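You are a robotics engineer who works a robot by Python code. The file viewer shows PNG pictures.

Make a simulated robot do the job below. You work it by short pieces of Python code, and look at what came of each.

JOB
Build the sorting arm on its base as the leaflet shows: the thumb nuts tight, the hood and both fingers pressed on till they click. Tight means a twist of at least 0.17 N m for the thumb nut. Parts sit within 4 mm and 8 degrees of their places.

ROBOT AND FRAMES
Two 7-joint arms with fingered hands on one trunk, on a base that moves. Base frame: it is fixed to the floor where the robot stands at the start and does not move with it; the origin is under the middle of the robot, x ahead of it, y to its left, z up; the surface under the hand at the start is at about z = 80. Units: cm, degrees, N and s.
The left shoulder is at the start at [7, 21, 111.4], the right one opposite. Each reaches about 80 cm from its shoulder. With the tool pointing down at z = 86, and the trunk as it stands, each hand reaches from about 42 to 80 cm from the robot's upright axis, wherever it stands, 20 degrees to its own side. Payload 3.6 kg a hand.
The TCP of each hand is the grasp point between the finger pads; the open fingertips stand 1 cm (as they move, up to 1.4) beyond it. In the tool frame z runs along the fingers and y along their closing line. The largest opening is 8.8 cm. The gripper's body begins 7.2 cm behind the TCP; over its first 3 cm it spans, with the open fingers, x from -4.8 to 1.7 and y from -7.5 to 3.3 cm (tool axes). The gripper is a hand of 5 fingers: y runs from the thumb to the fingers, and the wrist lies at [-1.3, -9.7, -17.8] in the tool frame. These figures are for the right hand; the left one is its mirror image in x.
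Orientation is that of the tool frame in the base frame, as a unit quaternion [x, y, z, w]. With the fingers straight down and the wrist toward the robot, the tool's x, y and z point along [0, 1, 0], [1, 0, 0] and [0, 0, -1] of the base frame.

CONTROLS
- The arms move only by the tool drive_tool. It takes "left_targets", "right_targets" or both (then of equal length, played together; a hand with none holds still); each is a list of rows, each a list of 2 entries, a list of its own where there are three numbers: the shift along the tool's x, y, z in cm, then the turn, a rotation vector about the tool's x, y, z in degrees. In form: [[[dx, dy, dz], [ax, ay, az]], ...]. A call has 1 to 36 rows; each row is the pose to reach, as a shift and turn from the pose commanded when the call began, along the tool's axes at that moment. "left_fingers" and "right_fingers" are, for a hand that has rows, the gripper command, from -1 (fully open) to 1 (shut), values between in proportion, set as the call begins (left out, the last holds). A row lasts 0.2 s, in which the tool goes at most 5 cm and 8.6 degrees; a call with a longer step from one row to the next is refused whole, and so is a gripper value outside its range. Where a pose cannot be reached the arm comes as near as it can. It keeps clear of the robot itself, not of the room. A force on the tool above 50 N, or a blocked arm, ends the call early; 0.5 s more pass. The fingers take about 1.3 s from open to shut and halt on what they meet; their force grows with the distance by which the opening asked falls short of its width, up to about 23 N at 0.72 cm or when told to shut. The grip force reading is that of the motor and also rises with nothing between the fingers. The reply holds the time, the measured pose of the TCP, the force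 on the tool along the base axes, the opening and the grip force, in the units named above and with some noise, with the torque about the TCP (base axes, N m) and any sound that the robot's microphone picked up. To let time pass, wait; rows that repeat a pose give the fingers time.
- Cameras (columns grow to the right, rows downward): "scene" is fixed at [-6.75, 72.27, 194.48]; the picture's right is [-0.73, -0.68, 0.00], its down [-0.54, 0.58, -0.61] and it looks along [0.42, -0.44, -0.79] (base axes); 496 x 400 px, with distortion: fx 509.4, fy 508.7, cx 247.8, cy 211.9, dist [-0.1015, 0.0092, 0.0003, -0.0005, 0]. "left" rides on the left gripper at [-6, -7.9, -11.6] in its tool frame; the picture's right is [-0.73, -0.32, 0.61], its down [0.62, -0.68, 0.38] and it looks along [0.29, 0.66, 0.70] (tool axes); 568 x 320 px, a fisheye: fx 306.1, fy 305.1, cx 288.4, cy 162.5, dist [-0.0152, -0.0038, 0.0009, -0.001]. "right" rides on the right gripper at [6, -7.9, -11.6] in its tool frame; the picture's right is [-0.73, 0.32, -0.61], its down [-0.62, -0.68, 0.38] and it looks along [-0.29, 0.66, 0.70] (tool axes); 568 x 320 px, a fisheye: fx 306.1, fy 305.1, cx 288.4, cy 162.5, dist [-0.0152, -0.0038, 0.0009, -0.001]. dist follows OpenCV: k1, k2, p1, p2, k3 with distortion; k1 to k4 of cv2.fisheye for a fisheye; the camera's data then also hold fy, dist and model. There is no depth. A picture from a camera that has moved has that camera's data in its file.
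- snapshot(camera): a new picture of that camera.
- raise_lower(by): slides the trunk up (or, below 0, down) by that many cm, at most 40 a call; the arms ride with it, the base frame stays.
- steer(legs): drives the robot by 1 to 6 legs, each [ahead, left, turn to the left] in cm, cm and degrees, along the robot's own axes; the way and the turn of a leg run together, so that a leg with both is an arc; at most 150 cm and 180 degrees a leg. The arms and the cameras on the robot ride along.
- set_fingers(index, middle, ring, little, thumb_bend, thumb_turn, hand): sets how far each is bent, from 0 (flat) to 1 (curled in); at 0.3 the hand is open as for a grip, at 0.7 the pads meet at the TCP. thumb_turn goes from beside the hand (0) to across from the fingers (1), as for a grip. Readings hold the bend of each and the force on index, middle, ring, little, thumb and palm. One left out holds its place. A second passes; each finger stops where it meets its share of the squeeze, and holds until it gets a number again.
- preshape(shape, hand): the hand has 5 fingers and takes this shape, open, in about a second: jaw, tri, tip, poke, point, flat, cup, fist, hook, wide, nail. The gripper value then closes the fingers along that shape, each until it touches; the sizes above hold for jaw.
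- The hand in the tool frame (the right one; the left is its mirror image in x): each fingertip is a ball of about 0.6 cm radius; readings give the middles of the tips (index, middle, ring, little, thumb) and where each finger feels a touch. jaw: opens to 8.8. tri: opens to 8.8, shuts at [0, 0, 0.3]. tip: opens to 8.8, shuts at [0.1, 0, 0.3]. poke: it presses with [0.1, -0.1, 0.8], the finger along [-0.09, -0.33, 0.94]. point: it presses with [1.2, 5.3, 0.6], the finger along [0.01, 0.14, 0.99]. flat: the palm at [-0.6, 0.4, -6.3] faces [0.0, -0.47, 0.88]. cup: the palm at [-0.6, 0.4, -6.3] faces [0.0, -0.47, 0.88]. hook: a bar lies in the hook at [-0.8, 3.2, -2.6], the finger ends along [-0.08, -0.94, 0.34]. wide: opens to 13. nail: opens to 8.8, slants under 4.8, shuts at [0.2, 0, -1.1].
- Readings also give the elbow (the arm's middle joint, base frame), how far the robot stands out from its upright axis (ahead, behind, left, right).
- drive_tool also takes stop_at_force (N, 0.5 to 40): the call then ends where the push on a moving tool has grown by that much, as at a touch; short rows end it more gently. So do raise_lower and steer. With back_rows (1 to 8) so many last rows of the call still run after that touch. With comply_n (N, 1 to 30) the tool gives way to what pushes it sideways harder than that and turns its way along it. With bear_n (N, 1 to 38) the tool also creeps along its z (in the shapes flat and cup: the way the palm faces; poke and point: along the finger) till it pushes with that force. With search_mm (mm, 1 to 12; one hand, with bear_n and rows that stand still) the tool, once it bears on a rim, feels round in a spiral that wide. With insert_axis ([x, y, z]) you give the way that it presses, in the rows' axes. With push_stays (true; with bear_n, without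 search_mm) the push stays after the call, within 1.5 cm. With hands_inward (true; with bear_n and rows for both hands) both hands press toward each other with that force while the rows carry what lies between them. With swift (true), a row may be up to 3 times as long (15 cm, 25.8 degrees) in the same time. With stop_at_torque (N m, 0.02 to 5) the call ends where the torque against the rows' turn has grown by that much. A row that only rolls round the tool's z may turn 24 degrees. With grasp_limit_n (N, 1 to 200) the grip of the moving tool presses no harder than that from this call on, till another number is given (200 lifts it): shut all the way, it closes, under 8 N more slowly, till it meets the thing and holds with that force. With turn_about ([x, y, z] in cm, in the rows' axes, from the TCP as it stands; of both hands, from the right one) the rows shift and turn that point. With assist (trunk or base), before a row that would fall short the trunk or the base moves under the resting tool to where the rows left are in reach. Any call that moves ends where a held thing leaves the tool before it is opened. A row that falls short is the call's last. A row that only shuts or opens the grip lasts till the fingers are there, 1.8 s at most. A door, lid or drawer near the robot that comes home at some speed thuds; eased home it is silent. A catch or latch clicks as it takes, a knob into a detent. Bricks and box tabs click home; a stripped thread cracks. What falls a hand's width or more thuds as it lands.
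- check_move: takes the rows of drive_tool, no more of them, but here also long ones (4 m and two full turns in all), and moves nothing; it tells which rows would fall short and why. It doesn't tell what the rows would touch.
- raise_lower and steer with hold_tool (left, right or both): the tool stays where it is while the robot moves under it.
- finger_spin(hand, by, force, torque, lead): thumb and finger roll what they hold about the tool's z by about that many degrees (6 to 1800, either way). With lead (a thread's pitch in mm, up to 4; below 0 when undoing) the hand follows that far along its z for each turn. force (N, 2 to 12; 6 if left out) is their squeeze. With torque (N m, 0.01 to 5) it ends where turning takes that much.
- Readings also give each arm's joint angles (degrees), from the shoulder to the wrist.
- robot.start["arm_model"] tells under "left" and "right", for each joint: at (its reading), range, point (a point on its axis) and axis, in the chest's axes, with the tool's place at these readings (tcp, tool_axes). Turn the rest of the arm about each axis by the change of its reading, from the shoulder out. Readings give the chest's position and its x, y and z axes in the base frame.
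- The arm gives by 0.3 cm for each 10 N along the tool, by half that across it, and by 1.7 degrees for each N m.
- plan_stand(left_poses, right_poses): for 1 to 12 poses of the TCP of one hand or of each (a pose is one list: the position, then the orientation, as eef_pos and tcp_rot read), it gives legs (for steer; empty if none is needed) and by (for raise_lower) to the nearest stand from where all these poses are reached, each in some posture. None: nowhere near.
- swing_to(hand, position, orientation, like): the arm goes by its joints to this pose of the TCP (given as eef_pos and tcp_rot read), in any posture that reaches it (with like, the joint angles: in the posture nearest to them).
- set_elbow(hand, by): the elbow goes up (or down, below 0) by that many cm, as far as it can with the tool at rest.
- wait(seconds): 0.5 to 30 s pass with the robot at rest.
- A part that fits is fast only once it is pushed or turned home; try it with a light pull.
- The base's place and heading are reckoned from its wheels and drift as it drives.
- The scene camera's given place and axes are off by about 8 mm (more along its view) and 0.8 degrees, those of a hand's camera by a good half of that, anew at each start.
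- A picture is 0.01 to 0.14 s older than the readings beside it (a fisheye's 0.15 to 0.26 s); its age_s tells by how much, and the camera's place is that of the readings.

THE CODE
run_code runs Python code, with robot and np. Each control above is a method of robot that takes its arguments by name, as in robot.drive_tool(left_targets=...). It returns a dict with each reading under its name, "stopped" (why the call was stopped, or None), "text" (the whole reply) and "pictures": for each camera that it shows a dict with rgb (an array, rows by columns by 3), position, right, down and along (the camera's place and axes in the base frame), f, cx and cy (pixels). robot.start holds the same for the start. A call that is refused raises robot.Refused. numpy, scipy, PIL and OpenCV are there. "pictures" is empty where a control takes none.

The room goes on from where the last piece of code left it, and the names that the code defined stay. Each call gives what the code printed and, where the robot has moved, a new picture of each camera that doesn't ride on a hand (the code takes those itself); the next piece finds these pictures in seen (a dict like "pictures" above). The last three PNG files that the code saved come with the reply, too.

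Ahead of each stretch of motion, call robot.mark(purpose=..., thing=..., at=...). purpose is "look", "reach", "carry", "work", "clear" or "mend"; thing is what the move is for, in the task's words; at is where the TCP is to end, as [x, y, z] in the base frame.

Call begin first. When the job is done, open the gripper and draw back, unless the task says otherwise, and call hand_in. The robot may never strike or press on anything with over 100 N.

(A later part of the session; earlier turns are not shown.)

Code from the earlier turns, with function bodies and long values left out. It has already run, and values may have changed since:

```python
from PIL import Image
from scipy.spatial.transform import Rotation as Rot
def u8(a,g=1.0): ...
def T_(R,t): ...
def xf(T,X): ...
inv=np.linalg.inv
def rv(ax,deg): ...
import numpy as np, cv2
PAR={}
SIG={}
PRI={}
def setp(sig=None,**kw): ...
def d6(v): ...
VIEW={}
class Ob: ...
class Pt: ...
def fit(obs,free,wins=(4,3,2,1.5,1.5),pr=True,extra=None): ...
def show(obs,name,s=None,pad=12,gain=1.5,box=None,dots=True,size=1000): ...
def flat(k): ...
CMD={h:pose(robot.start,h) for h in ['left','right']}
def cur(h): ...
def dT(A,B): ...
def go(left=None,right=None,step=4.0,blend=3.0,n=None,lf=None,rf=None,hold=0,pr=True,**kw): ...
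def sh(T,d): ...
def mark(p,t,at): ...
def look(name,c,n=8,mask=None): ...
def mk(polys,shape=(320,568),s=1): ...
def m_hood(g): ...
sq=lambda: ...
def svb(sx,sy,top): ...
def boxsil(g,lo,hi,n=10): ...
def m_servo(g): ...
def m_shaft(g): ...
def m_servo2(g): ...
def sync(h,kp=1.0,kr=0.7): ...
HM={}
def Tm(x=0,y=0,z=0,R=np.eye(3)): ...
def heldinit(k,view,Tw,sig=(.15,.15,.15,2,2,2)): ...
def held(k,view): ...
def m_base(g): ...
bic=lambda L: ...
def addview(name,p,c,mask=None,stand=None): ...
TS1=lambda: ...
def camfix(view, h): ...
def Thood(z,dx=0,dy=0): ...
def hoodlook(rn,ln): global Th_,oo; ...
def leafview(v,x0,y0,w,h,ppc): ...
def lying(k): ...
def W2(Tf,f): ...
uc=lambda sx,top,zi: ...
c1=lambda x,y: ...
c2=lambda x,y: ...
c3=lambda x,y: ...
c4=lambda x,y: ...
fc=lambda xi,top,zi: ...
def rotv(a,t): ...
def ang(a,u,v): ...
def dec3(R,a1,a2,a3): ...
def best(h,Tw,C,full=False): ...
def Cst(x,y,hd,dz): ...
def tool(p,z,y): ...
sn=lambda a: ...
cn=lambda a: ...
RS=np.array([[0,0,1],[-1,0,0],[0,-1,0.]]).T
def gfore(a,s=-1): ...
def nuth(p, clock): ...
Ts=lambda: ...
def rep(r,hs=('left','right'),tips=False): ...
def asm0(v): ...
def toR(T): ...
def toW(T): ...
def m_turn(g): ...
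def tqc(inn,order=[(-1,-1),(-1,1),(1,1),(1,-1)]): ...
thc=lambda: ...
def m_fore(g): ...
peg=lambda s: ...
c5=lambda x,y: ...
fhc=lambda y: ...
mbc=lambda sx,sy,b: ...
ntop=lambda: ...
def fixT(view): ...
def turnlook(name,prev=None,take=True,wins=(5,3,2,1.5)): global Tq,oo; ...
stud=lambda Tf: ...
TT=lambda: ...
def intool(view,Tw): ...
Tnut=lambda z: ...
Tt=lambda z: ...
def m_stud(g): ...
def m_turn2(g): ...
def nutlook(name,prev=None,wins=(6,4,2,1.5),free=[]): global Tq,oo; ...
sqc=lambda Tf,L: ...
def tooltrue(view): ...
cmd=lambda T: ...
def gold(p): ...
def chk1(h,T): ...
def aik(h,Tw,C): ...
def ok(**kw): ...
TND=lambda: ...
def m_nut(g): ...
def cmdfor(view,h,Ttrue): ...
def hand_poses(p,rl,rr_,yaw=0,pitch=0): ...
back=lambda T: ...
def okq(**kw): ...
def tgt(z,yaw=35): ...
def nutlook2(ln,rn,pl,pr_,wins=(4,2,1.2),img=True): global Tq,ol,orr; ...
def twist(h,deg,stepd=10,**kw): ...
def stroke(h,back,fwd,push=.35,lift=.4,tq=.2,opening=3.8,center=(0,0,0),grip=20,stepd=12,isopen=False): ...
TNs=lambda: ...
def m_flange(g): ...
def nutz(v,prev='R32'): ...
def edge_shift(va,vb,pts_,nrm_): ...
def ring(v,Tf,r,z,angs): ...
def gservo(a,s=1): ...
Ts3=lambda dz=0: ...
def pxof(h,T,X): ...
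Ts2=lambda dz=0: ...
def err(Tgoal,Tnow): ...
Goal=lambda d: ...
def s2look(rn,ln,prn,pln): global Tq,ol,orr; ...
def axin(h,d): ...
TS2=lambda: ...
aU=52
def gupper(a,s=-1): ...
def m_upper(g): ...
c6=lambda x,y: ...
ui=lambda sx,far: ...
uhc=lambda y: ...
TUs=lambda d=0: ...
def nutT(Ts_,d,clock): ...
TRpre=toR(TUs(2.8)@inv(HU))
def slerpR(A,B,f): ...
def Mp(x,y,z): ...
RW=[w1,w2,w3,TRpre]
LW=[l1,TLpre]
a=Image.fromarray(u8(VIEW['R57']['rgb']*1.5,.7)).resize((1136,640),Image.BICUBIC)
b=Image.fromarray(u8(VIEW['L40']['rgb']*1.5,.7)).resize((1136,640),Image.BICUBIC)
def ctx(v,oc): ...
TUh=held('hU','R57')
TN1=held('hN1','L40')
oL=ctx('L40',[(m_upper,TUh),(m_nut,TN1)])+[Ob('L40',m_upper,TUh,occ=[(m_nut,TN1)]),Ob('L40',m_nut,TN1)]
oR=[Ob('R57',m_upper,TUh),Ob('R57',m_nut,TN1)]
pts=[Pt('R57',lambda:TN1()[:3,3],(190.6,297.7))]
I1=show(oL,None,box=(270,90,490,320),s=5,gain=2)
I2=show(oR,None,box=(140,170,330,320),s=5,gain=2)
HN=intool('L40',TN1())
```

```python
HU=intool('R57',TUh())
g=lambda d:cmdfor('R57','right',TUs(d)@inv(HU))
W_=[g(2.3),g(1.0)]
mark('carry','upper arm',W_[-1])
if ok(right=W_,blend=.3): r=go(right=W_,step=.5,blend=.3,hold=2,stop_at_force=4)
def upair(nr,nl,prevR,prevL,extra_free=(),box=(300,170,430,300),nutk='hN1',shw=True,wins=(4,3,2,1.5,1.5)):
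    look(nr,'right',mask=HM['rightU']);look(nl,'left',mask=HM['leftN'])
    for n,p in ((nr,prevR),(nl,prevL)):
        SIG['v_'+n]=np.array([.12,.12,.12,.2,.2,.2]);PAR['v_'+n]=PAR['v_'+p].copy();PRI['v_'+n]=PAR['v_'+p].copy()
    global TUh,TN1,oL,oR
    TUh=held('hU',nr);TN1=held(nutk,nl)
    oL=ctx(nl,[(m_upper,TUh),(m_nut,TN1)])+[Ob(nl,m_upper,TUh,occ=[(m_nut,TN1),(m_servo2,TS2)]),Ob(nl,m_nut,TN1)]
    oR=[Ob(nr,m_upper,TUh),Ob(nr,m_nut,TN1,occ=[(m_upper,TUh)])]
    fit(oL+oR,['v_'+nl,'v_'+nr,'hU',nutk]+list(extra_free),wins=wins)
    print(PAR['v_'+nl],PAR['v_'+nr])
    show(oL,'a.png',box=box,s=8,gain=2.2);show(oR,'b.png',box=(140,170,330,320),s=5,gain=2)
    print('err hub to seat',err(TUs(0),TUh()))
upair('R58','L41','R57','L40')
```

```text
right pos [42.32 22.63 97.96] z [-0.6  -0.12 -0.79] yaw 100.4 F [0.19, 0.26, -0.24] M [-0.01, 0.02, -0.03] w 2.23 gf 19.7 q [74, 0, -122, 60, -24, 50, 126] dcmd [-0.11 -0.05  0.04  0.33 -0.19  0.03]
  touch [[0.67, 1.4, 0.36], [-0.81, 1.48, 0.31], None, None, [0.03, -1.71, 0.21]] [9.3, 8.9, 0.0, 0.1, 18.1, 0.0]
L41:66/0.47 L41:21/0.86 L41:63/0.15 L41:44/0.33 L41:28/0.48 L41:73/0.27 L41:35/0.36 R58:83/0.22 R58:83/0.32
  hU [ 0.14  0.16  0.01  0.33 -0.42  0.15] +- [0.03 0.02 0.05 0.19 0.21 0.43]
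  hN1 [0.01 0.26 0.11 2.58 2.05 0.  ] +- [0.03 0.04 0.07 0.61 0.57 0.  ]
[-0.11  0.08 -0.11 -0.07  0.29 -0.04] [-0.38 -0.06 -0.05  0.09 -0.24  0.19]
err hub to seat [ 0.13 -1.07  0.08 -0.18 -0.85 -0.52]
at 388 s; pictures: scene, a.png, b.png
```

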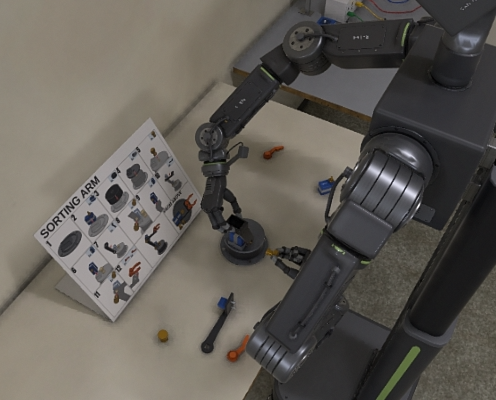

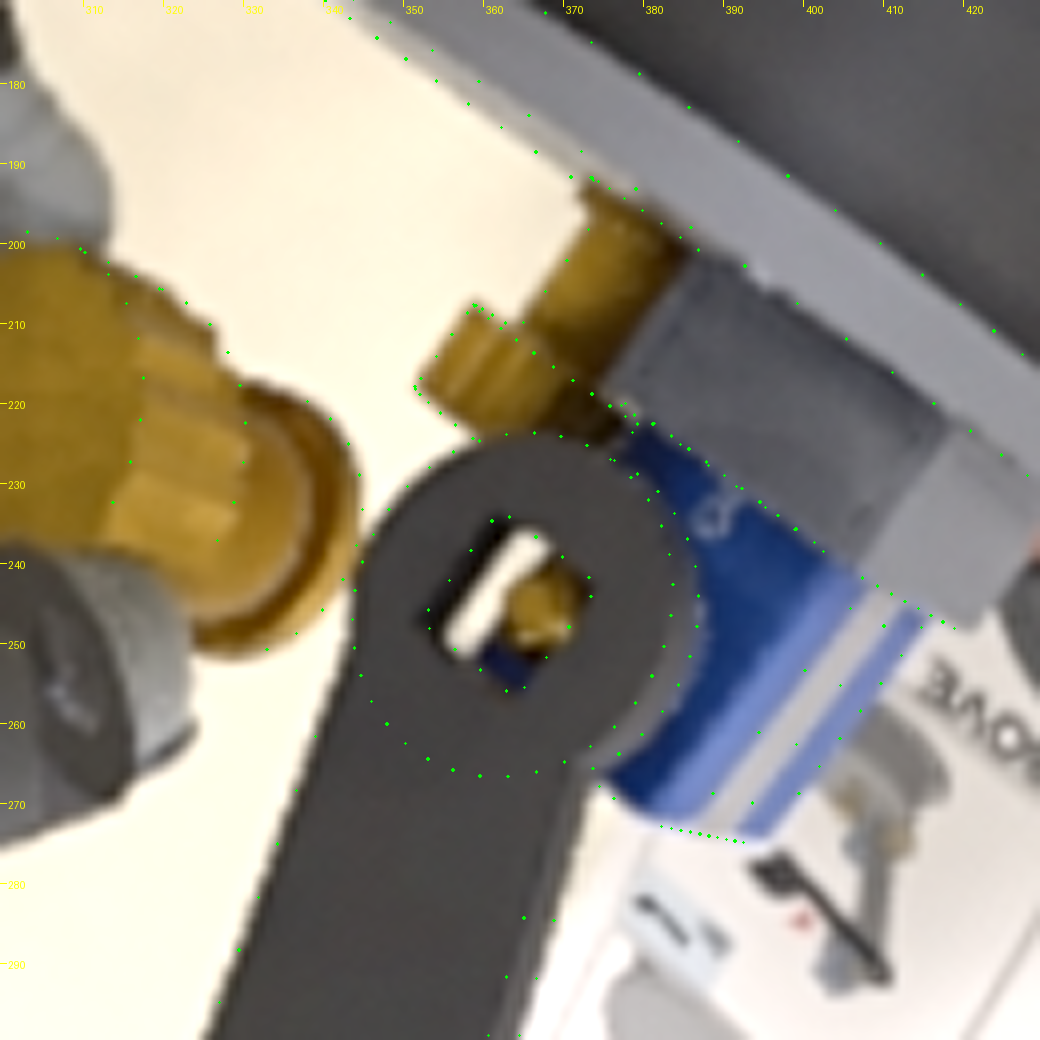

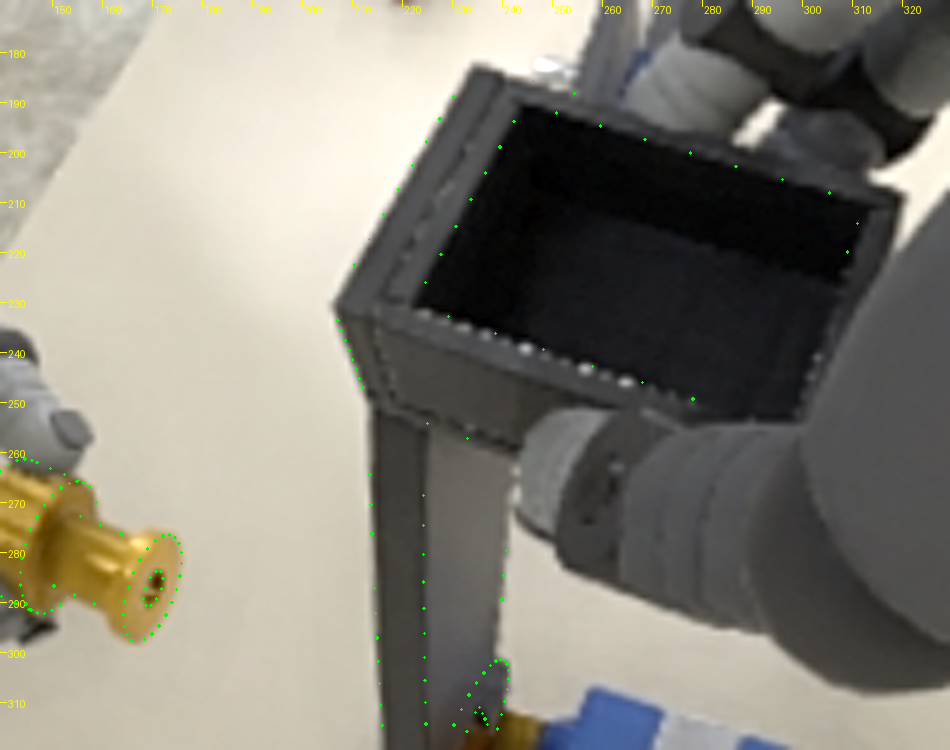

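```python
def ustep(view,d,off=(0,0,0),**kw):
    global HU
    HU=intool(view,TUh());G=sh(TUs(d),Tm()[:3,:3]@np.array(off,float));T=cmdfor(view,'right',G@inv(HU))
    print('step',xf(inv(Tm()),T[:3,3])-xf(inv(Tm()),CMD['right'][:3,3]),dT(CMD['right'],T)[3:])
    return go(right=T,**kw)
r=ustep('R58',.72,(-.03,0,-.02),n=3,hold=2,stop_at_force=3)
upair('R59','L42','R58','L41')
```

```text
step [-0.08  0.29 -0.05] [-0.35 -0.14 -0.94]
right pos [42.52 22.7  97.87] z [-0.6  -0.12 -0.79] yaw 100.5 F [0.46, 0.1, -0.48] M [0.0, 0.01, -0.01] w 2.23 gf 20.4 q [74, 0, -122, 59, -23, 50, 126] dcmd [-0.07 -0.11  0.12  0.26 -0.21  0.47]
  touch [[0.65, 1.49, 0.3], [-0.84, 1.5, 0.28], None, None, [-0.05, -1.75, 0.14]] [9.2, 8.8, 0.0, 0.1, 18.2, 0.1]
L42:66/0.52 L42:21/1.01 L42:63/0.16 L42:45/0.32 L42:29/0.34 L42:73/0.34 L42:44/0.37 R59:83/0.23 R59:82/0.32
  hU [ 0.13  0.14 -0.02  0.35 -0.46  0.12] +- [0.03 0.02 0.05 0.2  0.22 0.44]
  hN1 [-0.12  0.26  0.09  2.05  2.85  0.  ] +- [0.03 0.03 0.06 0.58 0.54 0.  ]
[-0.14  0.07 -0.09 -0.09  0.35 -0.02] [-0.31 -0.06  0.07  0.13 -0.11  0.19]
err hub to seat [-0.02 -0.81 -0.03  0.1  -0.16 -0.61]
at 390 s; pictures: scene, a.png, b.png
```

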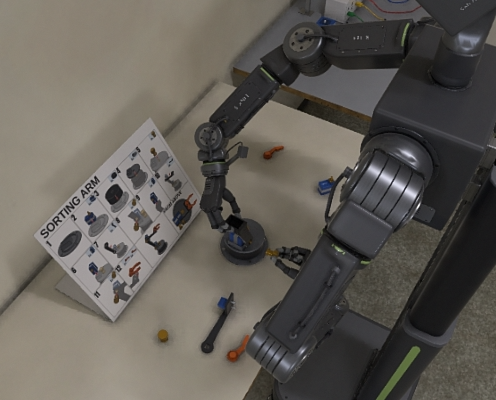

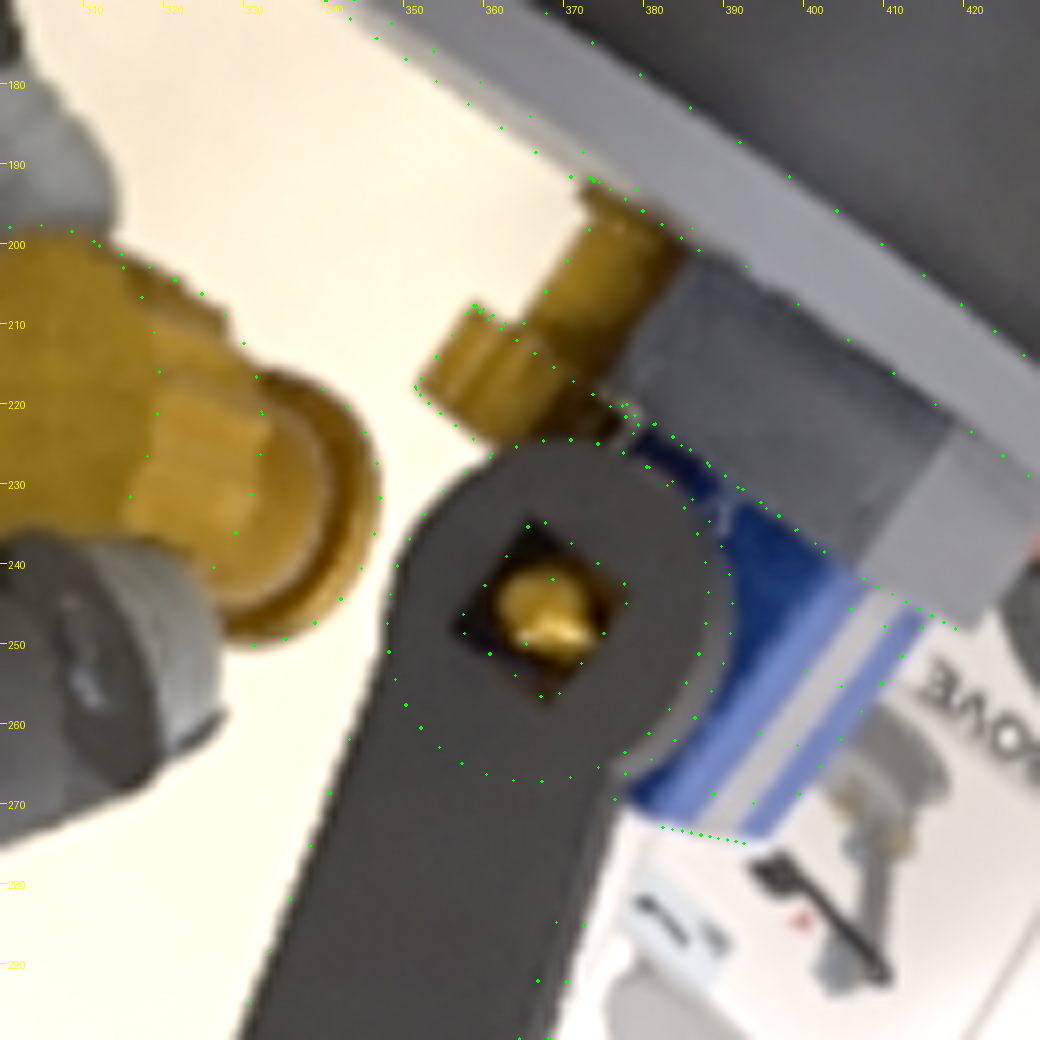

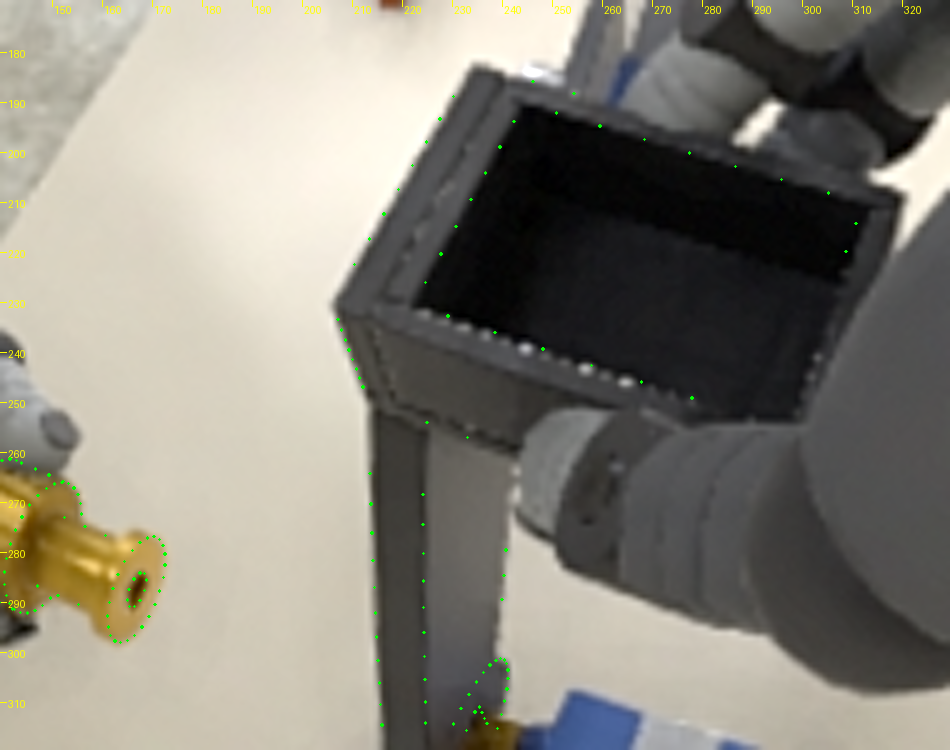

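```python
mark('work','upper arm',sh(CMD['right'],Tm()[:3,1]*.9))
r=ustep('R59',-.15,(-.04,0,0),n=7,hold=2,stop_at_force=2.5)
upair('R60','L43','R59','L42')
```

```text
step [-0.02  0.94  0.04] [ 0.26  0.1  -0.58]
right pos [43.32 23.01 97.98] z [-0.6  -0.12 -0.79] yaw 101.4 F [-0.25, -0.13, -0.41] M [-0.03, 0.04, -0.01] w 2.23 gf 20.0 q [73, -1, -121, 54, -23, 54, 124] dcmd [ 0.04 -0.02  0.12  0.11 -0.11 -0.01]
  touch [[0.61, 1.54, 0.36], [-0.82, 1.51, 0.33], None, None, [0.0, -1.69, 0.18]] [9.8, 8.0, 0.0, 0.0, 18.2, 0.1]
L43:69/0.47 L43:18/0.72 L43:64/0.22 L43:47/0.29 L43:44/0.47 L43:35/0.71 L43:45/0.33 R60:58/0.30 R60:81/0.20
  hU [ 0.08  0.11  0.08  0.51 -0.17 -1.16] +- [0.04 0.03 0.06 0.26 0.3  0.59]
  hN1 [-0.22  0.21  0.05  0.51  3.35  0.  ] +- [0.03 0.04 0.06 0.57 0.52 0.  ]
[-0.09 -0.02 -0.02 -0.24  0.29  0.07] [-0.29  0.06  0.03  0.03 -0.04  0.15]
err hub to seat [-0.11  0.25  0.11  0.3   0.64 -0.92]
at 392 s; pictures: scene, a.png, b.png
```

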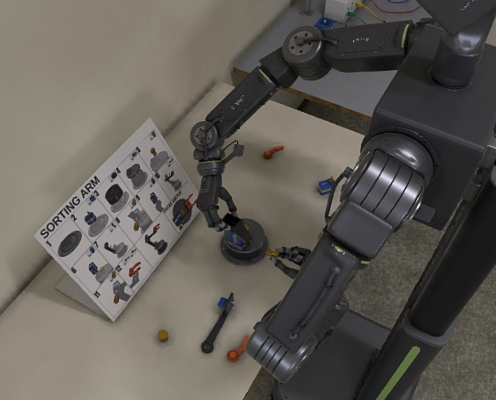

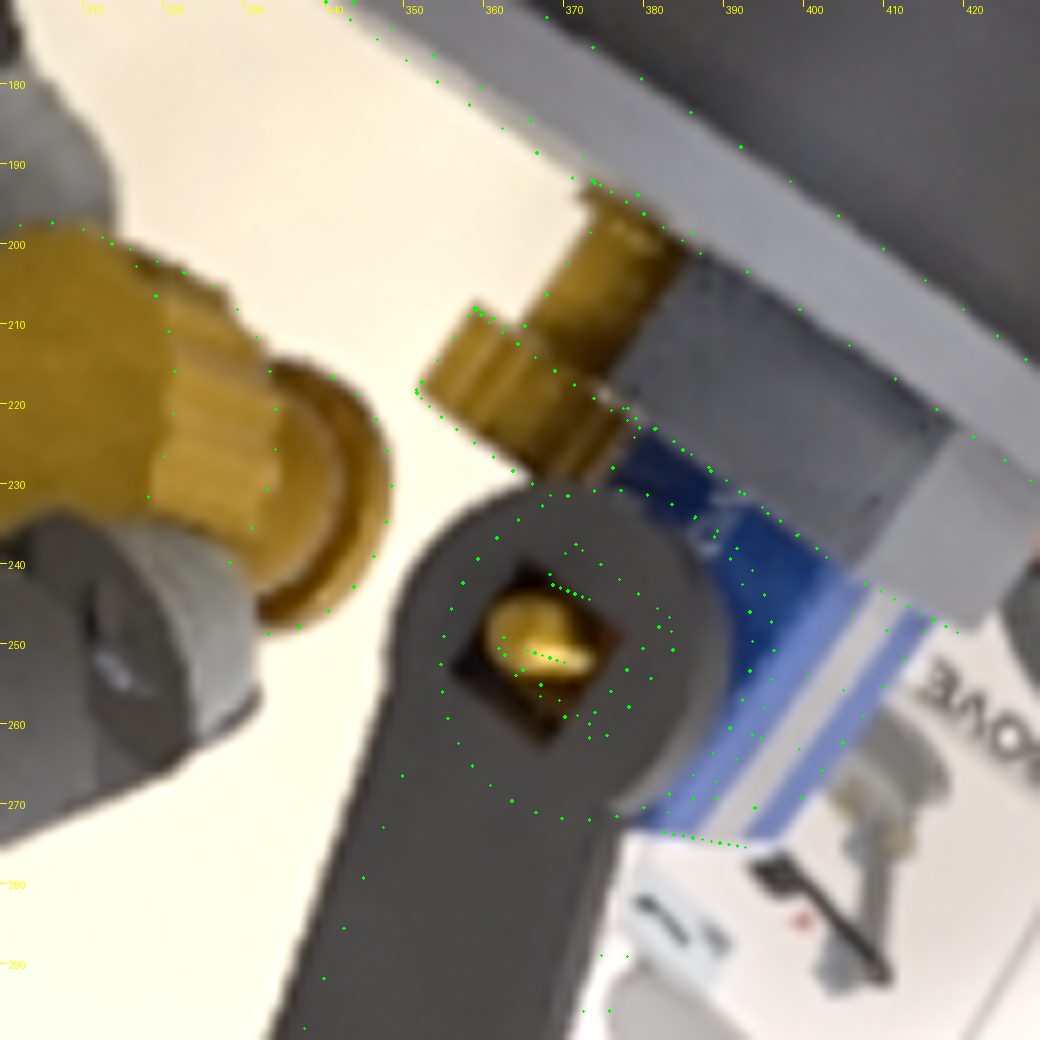

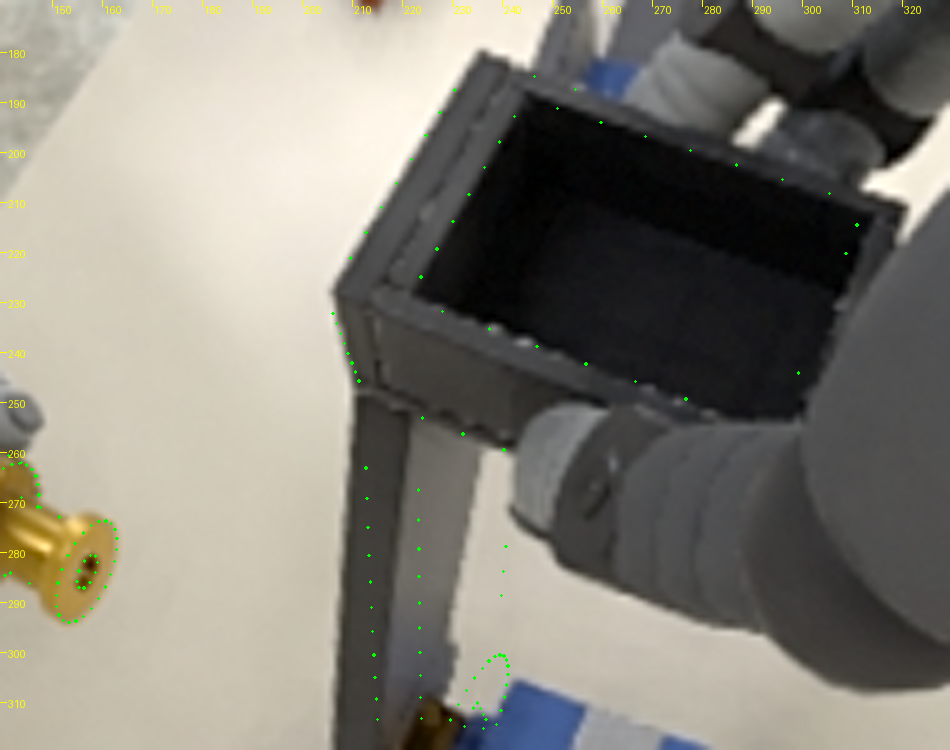

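```python
PAR['s2_0']=PAR['s2'].copy();SIG['s2_0']=SIG['s2'].copy();PRI['s2_0']=PAR['s2'].copy()
hU0=PAR['hU'].copy()
# pivot about the grip
def pivU(deg):
    T=held('hU','R60')();c=np.array([-3.03,2.5,9.1]);D=T_(rv([1,0,0],deg),[0,0,0]);D[:3,3]=c-D[:3,:3]@c;return T@D
PAR['hU']=np.array([0.13,0.14,-0.02,0.35,-0.46,0.12])
heldinit('hU2','R60',pivU(-5),(.25,.3,.25,3,1.5,1.5))
TUh=held('hU2','R60')
PAR['v_L43']=PAR['v_L42'].copy();PAR['v_R60']=PAR['v_R59'].copy()
oL=ctx('L43',[(m_upper,TUh),(m_nut,TN1)])+[Ob('L43',m_upper,TUh,occ=[(m_nut,TN1),(m_servo2,TS2)]),Ob('L43',m_nut,TN1)]
oR=[Ob('R60',m_upper,TUh),Ob('R60',m_nut,TN1,occ=[(m_upper,TUh)]),Ob('R60',m_servo2,TS2,occ=[(m_upper,TUh)])]
setp([.15,.15,.15,2,3,2],s2=PAR['s2'].copy())
pts=[Pt('L43',lambda:xf(TS2(),[PAR['sv'][3],0,PAR['sv'][2]+2.15]),(364.8,248.6))]
fit(oL+oR+pts,['v_L43','v_R60','hU2','hN1','s2'],wins=(4,3,2,1.5,1.5))
show(oL,'a.png',box=(330,200,420,290),s=11,gain=2.5);show(oR,'b.png',box=(190,170,330,320),s=7,gain=2.5)
print('err hub to seat',err(TUs(0),TUh()));print(dT(Ts2()@d6(PAR['s2_0']),TS2()))
```

```text
L43:67/0.42 L43:20/0.99 L43:64/0.17 L43:48/0.29 L43:31/0.21 L43:70/0.24 L43:44/0.26 R60:90/0.21 R60:81/0.22 R60:23/0.27 L43:2/0.10
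  hU2 [ 0.11  0.03  0.07  0.52 -0.67 -0.53] +- [0.03 0.02 0.05 0.17 0.21 0.38]
  hN1 [-0.24  0.25  0.11  0.4   3.3   0.  ] +- [0.03 0.03 0.05 0.56 0.52 0.  ]
  s2 [-0.02  0.1  -0.    0.31  2.65 -0.04] +- [0.05 0.04 0.06 0.51 0.59 0.96]
err hub to seat [-0.09 -0.62  0.17 -1.48 -0.89 -0.64]
[-0.1   0.09  0.    0.6   2.98 -0.61]
at 392 s; pictures: a.png, b.png
```

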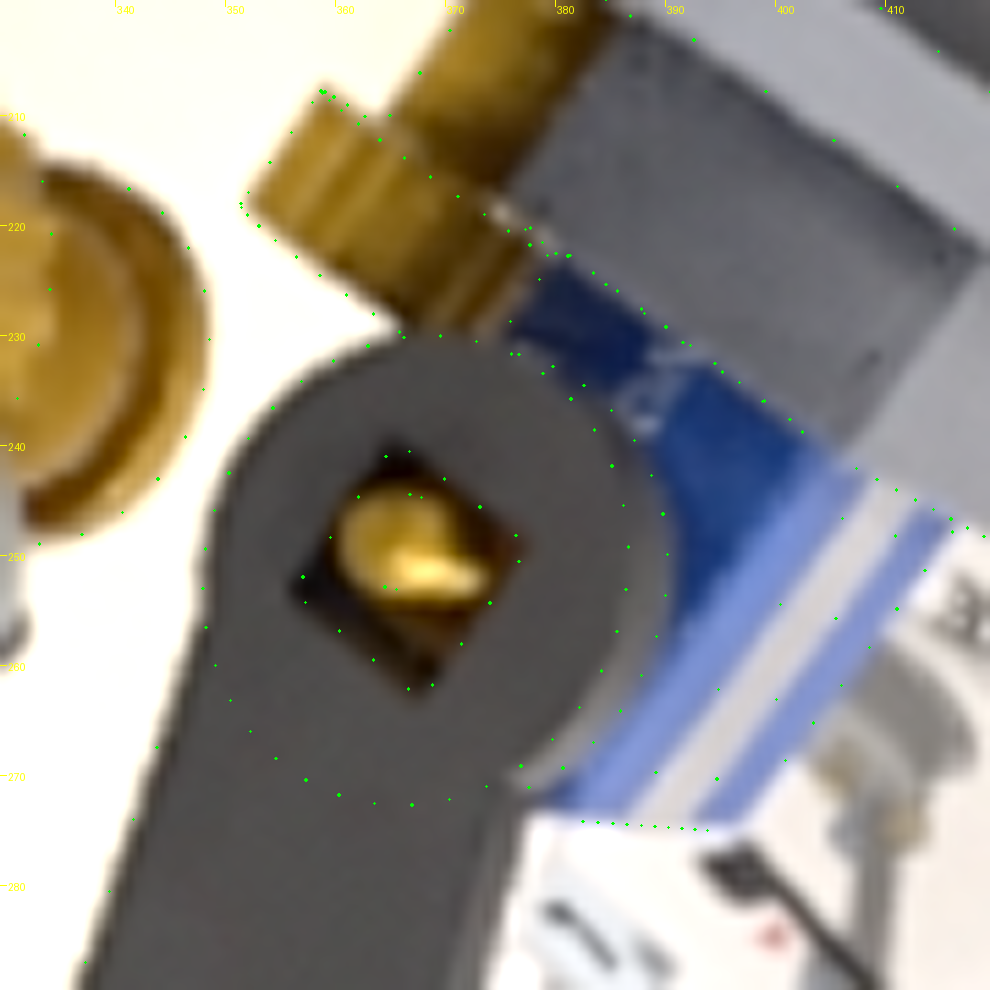

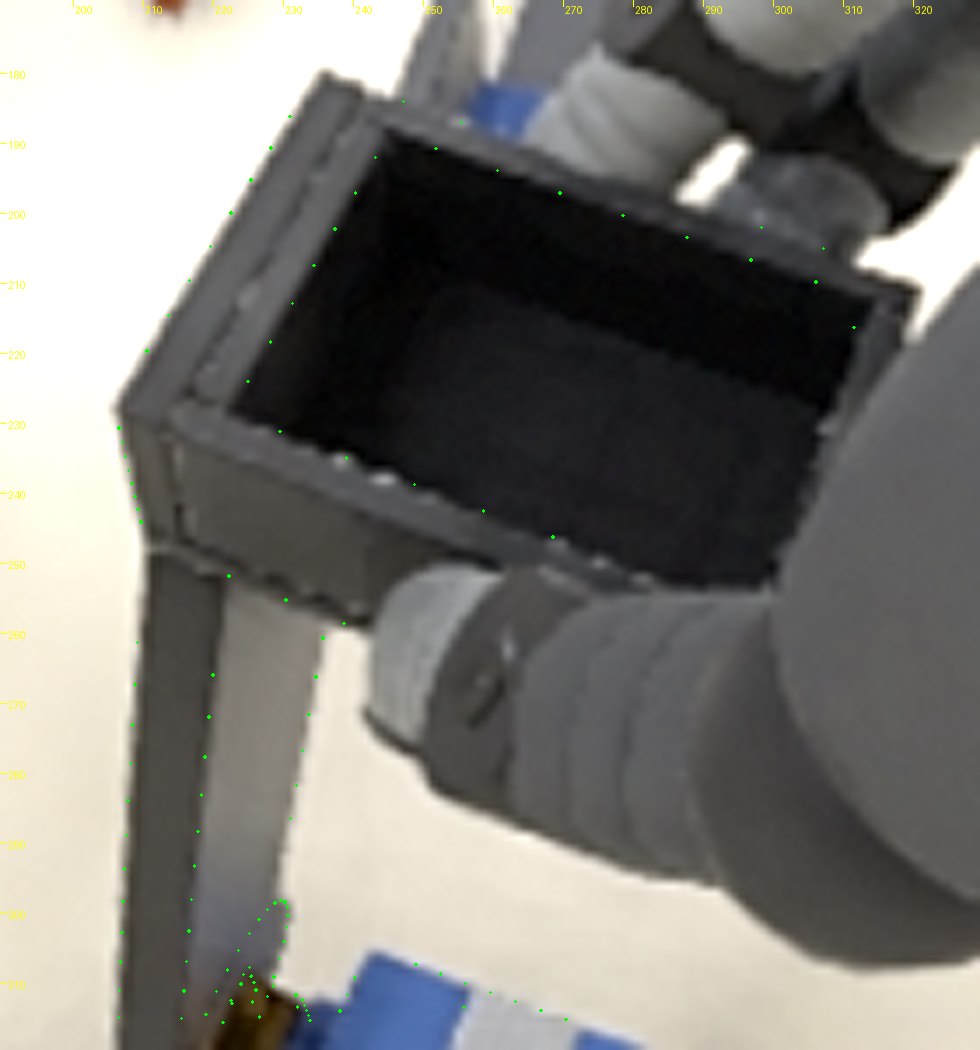

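```python
def upair(nr,nl,prevR,prevL,box=(330,200,420,290),nutk='hN1',uk='hU2',tip=None,wins=(4,3,2,1.5,1.5),new=True):
    global TUh,TN1,oL,oR
    if new:
        look(nr,'right',mask=HM['rightU']);look(nl,'left',mask=HM['leftN'])
        for n,p in ((nr,prevR),(nl,prevL)):
            SIG['v_'+n]=np.array([.12,.12,.12,.2,.2,.2]);PAR['v_'+n]=PAR['v_'+p].copy();PRI['v_'+n]=PAR['v_'+p].copy()
    TUh=held(uk,nr);TN1=held(nutk,nl)
    oL=ctx(nl,[(m_upper,TUh),(m_nut,TN1)])+[Ob(nl,m_upper,TUh,occ=[(m_nut,TN1),(m_servo2,TS2)]),Ob(nl,m_nut,TN1)]
    oR=[Ob(nr,m_upper,TUh),Ob(nr,m_nut,TN1,occ=[(m_upper,TUh)]),Ob(nr,m_servo2,TS2,occ=[(m_upper,TUh)])]
    pts=[Pt(nl,lambda:xf(TS2(),[PAR['sv'][3],0,PAR['sv'][2]+2.15]),tip)] if tip else []
    fit(oL+oR+pts,['v_'+nl,'v_'+nr,uk,nutk,'s2'],wins=wins)
    show(oL,'a.png',box=box,s=10,gain=2.5);show(oR,'b.png',box=(190,170,330,320),s=6,gain=2.5)
    print('err hub to seat',err(TUs(0),TUh()),'servo',dT(Ts2()@d6(PAR['s2_0']),TS2()))
mark('work','upper arm',sh(CMD['right'],[0,0,-.2]))
r=ustep('R60',.5,(0,0,-.04),n=6,hold=2,stop_at_force=4)
upair('R61','L44','R60','L43',wins=(6,4,3,2,1.5))
```

```text
step [ 0.18 -0.15 -0.05] [-0.34 -1.44 -1.09]
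right pos [43.3  22.63 97.96] z [-0.58 -0.11 -0.8 ] yaw 102.0 F [-0.36, 0.01, -0.33] M [-0.03, 0.02, 0.03] w 2.22 gf 20.1 q [73, 0, -121, 57, -24, 52, 123] dcmd [ 0.03 -0.2   0.06  0.19 -0.17  0.17]
  touch [[0.86, 1.44, 0.31], [-0.77, 1.51, 0.24], None, None, [0.1, -1.71, 0.1]] [10.3, 8.5, 0.1, 0.1, 19.2, 0.0]
L44:56/0.40 L44:22/1.08 L44:63/0.17 L44:47/0.35 L44:60/0.31 L44:73/0.26 L44:45/0.26 R61:88/0.23 R61:79/0.28 R61:27/0.27
  hU2 [ 0.06  0.4  -0.    2.01  0.34  1.18] +- [0.03 0.02 0.05 0.17 0.21 0.4 ]
  hN1 [-0.18  0.25  0.1   2.    2.04  0.  ] +- [0.03 0.03 0.05 0.54 0.52 0.  ]
  s2 [-0.02  0.14  0.15 -0.18  0.42 -0.75] +- [0.04 0.04 0.06 0.53 0.55 0.94]
err hub to seat [ 0.06  0.   -0.01 -0.52  0.17  2.04] servo [-0.09  0.13  0.15  0.1   0.76 -1.33]
at 393 s; pictures: scene, a.png, b.png
```

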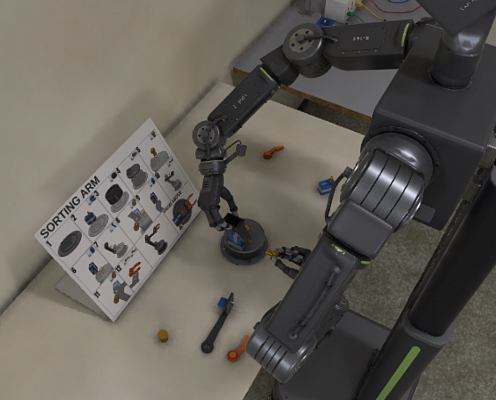

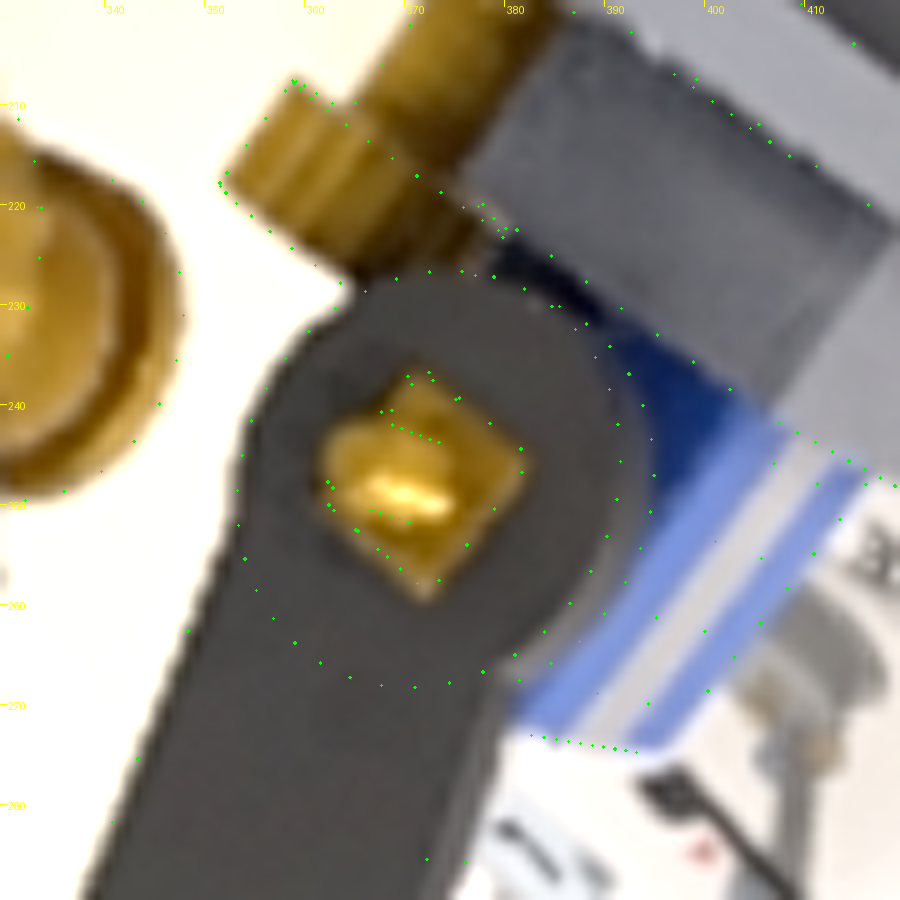

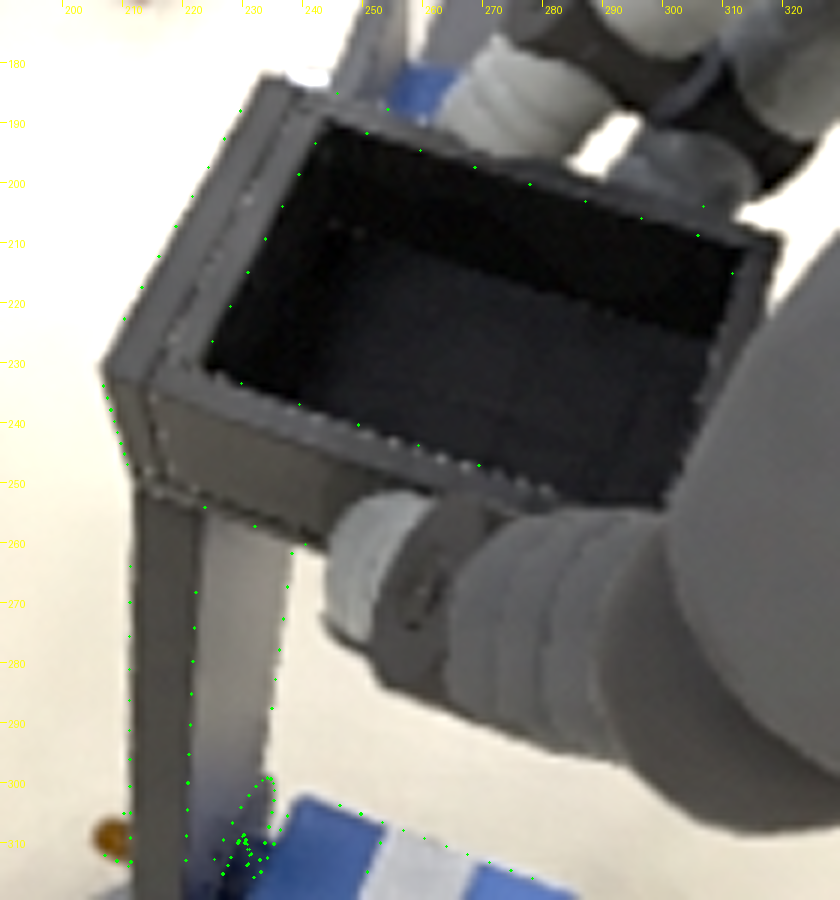

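```python
def rotto(a,b):
    a=a/np.linalg.norm(a);b=b/np.linalg.norm(b);v=np.cross(a,b);s=np.linalg.norm(v)
    return Rot.from_rotvec(v/max(s,1e-12)*np.arctan2(s,a@b)).as_matrix()
def axisF(Ts_): return Ts_@T_(np.eye(3),[PAR['sv'][3],0,PAR['sv'][2]+PAR['sf'][3]])   # origin on square top, z out
def nutgoal(Tn,Ts_,d,roll=0,off=(0,0,0)):
    A=axisF(Ts_);R=rv(-A[:3,2],roll)@rotto(Tn[:3,2],A[:3,2])@Tn[:3,:3]
    return T_(R,A[:3,3]+A[:3,2]*d+Tm()[:3,:3]@np.array(off,float))
def nuterr(Tn,Ts_):
    A=axisF(Ts_);Rm=(A[:3,:3]@RS.T)
    return np.r_[Rm.T@(Tn[:3,3]-A[:3,3]),np.degrees(Rm.T@np.cross(A[:3,2],Tn[:3,2]))]
upair('R61','L44','R60','L43',tip=(365.3,245.8),wins=(2,1.5),new=False)
HN=intool('L44',TN1());print(HN[:3,3],HN[:3,2],nuterr(TN1(),TS2()))
T=cmdfor('L44','left',nutgoal(TN1(),TS2(),1.6,-10)@inv(HN))
mark('carry','thumb nut',T)
if ok(left=T): r=go(left=T,step=1.2,hold=2,stop_at_force=5)
upair('R62','L45','R61','L44',wins=(5,4,3,2,1.5),box=(270,170,400,290))
HN=intool('L45',TN1());print(HN[:3,3],HN[:3,2],nuterr(TN1(),TS2()))
```

```text
L44:56/0.42 L44:20/0.89 L44:63/0.18 L44:47/0.35 L44:61/0.31 L44:73/0.26 L44:45/0.25 R61:88/0.22 R61:78/0.29 R61:29/0.31 L44:2/0.15
  hU2 [0.05 0.4  0.   2.   0.38 1.16] +- [0.03 0.02 0.05 0.17 0.2  0.39]
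  hN1 [-0.18  0.25  0.09  2.02  2.05  0.  ] +- [0.03 0.03 0.06 0.54 0.52 0.  ]
  s2 [-0.03  0.16  0.15  0.4   0.84 -1.16] +- [0.04 0.04 0.06 0.43 0.49 0.92]
err hub to seat [ 0.02  0.   -0.04 -0.12 -0.22  1.42] servo [-0.1   0.15  0.16  0.68  1.18 -1.74]
[-0.22 -0.25  2.5 ] [ 0.03  0.03 -1.  ] [-0.26 -5.78 -0.18  0.   -0.    1.59]
left pos [36.8  18.23 88.7 ] z [0.99 0.17 0.01] yaw -80.3 F [0.27, -0.39, -0.36] M [0.0, -0.02, -0.04] w 1.37 gf 20.2 q [19, 38, -105, 87, -100, -60, 39] dcmd [-0.03  0.03 -0.03 -0.25  0.04  0.16]
  touch [[-0.7, 1.0, 0.31], [0.26, 0.91, 0.51], None, None, [-0.09, -1.25, 0.18]] [10.0, 12.4, 0.0, 0.0, 18.8, 0.1]
L45:41/0.62 L45:24/0.78 L45:119/0.24 L45:30/0.36 L45:45/0.20 L45:61/0.29 L45:45/0.37 R62:91/0.20 R62:77/0.33 R62:27/0.28
  hU2 [ 0.07  0.42 -0.01  2.42  0.03  0.85] +- [0.03 0.02 0.05 0.18 0.2  0.4 ]
  hN1 [-0.22  0.26  0.06  2.33  3.51  0.  ] +- [0.03 0.03 0.05 0.55 0.55 0.  ]
  s2 [0.   0.17 0.11 0.19 0.55 0.06] +- [0.05 0.04 0.06 0.41 0.6  0.84]
err hub to seat [ 0.02  0.01 -0.01  0.01  0.71  1.36] servo [-0.07  0.16  0.12  0.47  0.88 -0.52]
[-0.26 -0.26  2.54] [ 0.06  0.04 -1.  ] [ 0.01 -1.63  0.03 -1.39  0.    0.75]
at 396 s; pictures: scene, a.png, b.png
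```

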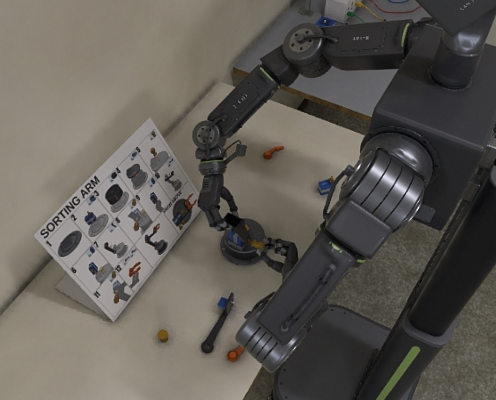

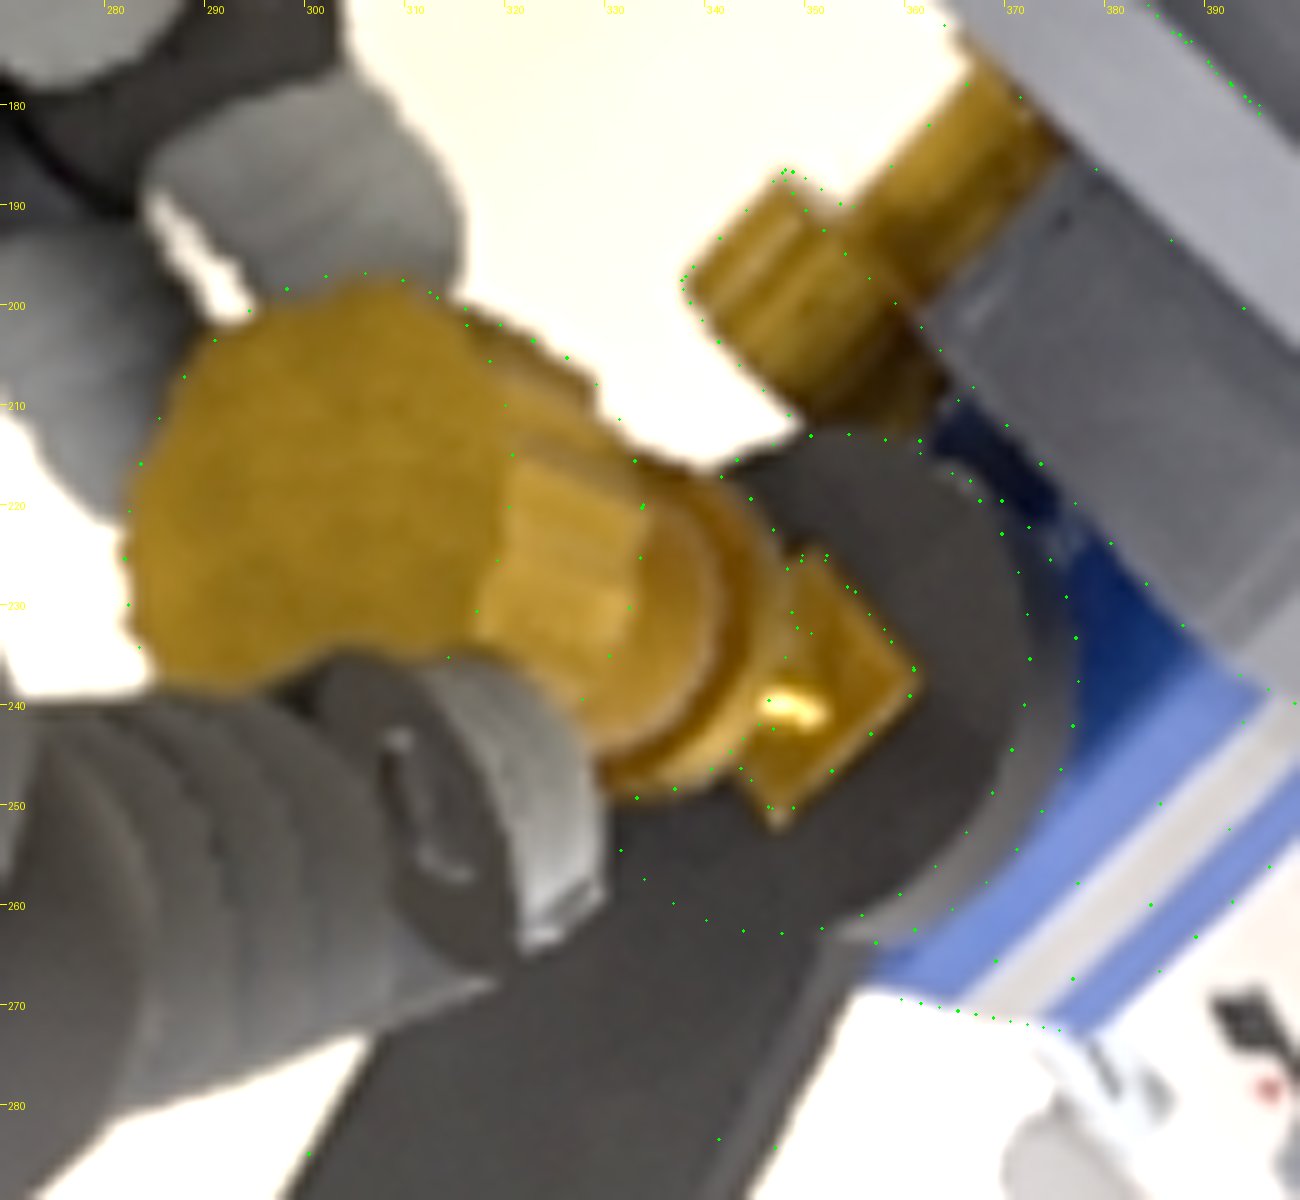

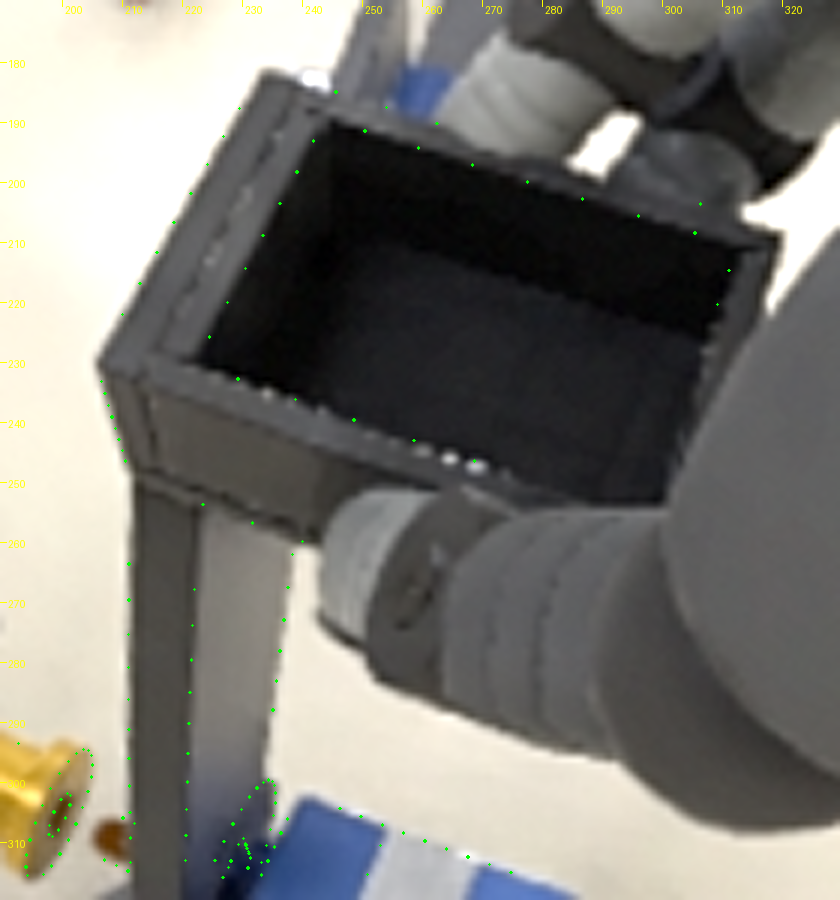

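```python
T=cmdfor('L45','left',nutgoal(TN1(),TS2(),.15,0)@inv(HN))
mark('work','thumb nut',T)
P0=cur('left')
r=go(left=T,n=9,hold=2,stop_at_force=3);print(dT(P0,cur('left')));rep(r,['right'])
upair('R63','L46','R62','L45',wins=(5,4,3,2,1.5),box=(270,170,400,290))
HN=intool('L46',TN1());print(HN[:3,3],HN[:3,2],nuterr(TN1(),TS2()))
```

```text
STOPPED: stopped in row 11 (left hand): the force on the tool changed by as much as was asked; the commanded pose now lies on the row's line, as far along as the tool got
left pos [38.11 18.61 88.72] z [0.99 0.16 0.03] yaw -80.7 F [-3.19, -1.0, -0.16] M [0.0, 0.01, -0.01] w 1.33 gf 20.6 q [20, 38, -105, 85, -102, -60, 42] dcmd [ 0.1  -0.04 -0.14 -0.1  -0.08 -0.32]
  touch [[-0.72, 1.07, 0.28], [0.38, 0.94, 0.53], None, None, [-0.13, -1.26, 0.14]] [10.6, 12.0, 0.0, 0.0, 18.7, 0.0]
[-0.02 -0.16  1.36 -0.37  1.38 -0.44]
STOPPED: stopped in row 11 (left hand): the force on the tool changed by as much as was asked; the commanded pose now lies on the row's line, as far along as the tool got
right pos [43.31 22.65 97.98] z [-0.58 -0.11 -0.8 ] yaw 101.7 F [-0.02, -0.17, -0.42] M [0.01, 0.01, -0.03] w 2.23 gf 20.3 q [73, 0, -121, 57, -24, 52, 123] dcmd [ 0.03 -0.18  0.04  0.01 -0.21  0.36]
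  touch [[0.77, 1.51, 0.24], [-0.86, 1.5, 0.29], None, None, [-0.02, -1.72, 0.21]] [10.6, 9.0, 0.0, 0.0, 19.2, 0.0]
L46:42/0.38 L46:28/0.84 L46:65/0.21 L46:28/0.37 L46:27/0.20 L46:48/0.30 L46:48/0.46 R63:89/0.16 R63:46/0.24 R63:26/0.18
  hU2 [ 0.09  0.48  0.02  2.72 -0.01  0.84] +- [0.03 0.02 0.05 0.18 0.2  0.39]
  hN1 [-0.26  0.25  0.07  2.32  4.34  0.  ] +- [0.03 0.03 0.05 0.66 0.6  0.  ]
  s2 [-0.01  0.13 -0.03  0.16  0.12  0.66] +- [0.06 0.04 0.06 0.63 1.24 0.94]
err hub to seat [ 0.01 -0.01  0.02 -0.03  1.27  1.42] servo [-0.08  0.11 -0.02  0.45  0.45  0.08]
[-0.3  -0.26  2.52] [ 0.07  0.04 -1.  ] [ 0.01 -0.4   0.04 -1.5   0.    0.28]
at 398 s; pictures: scene, a.png, b.png
```

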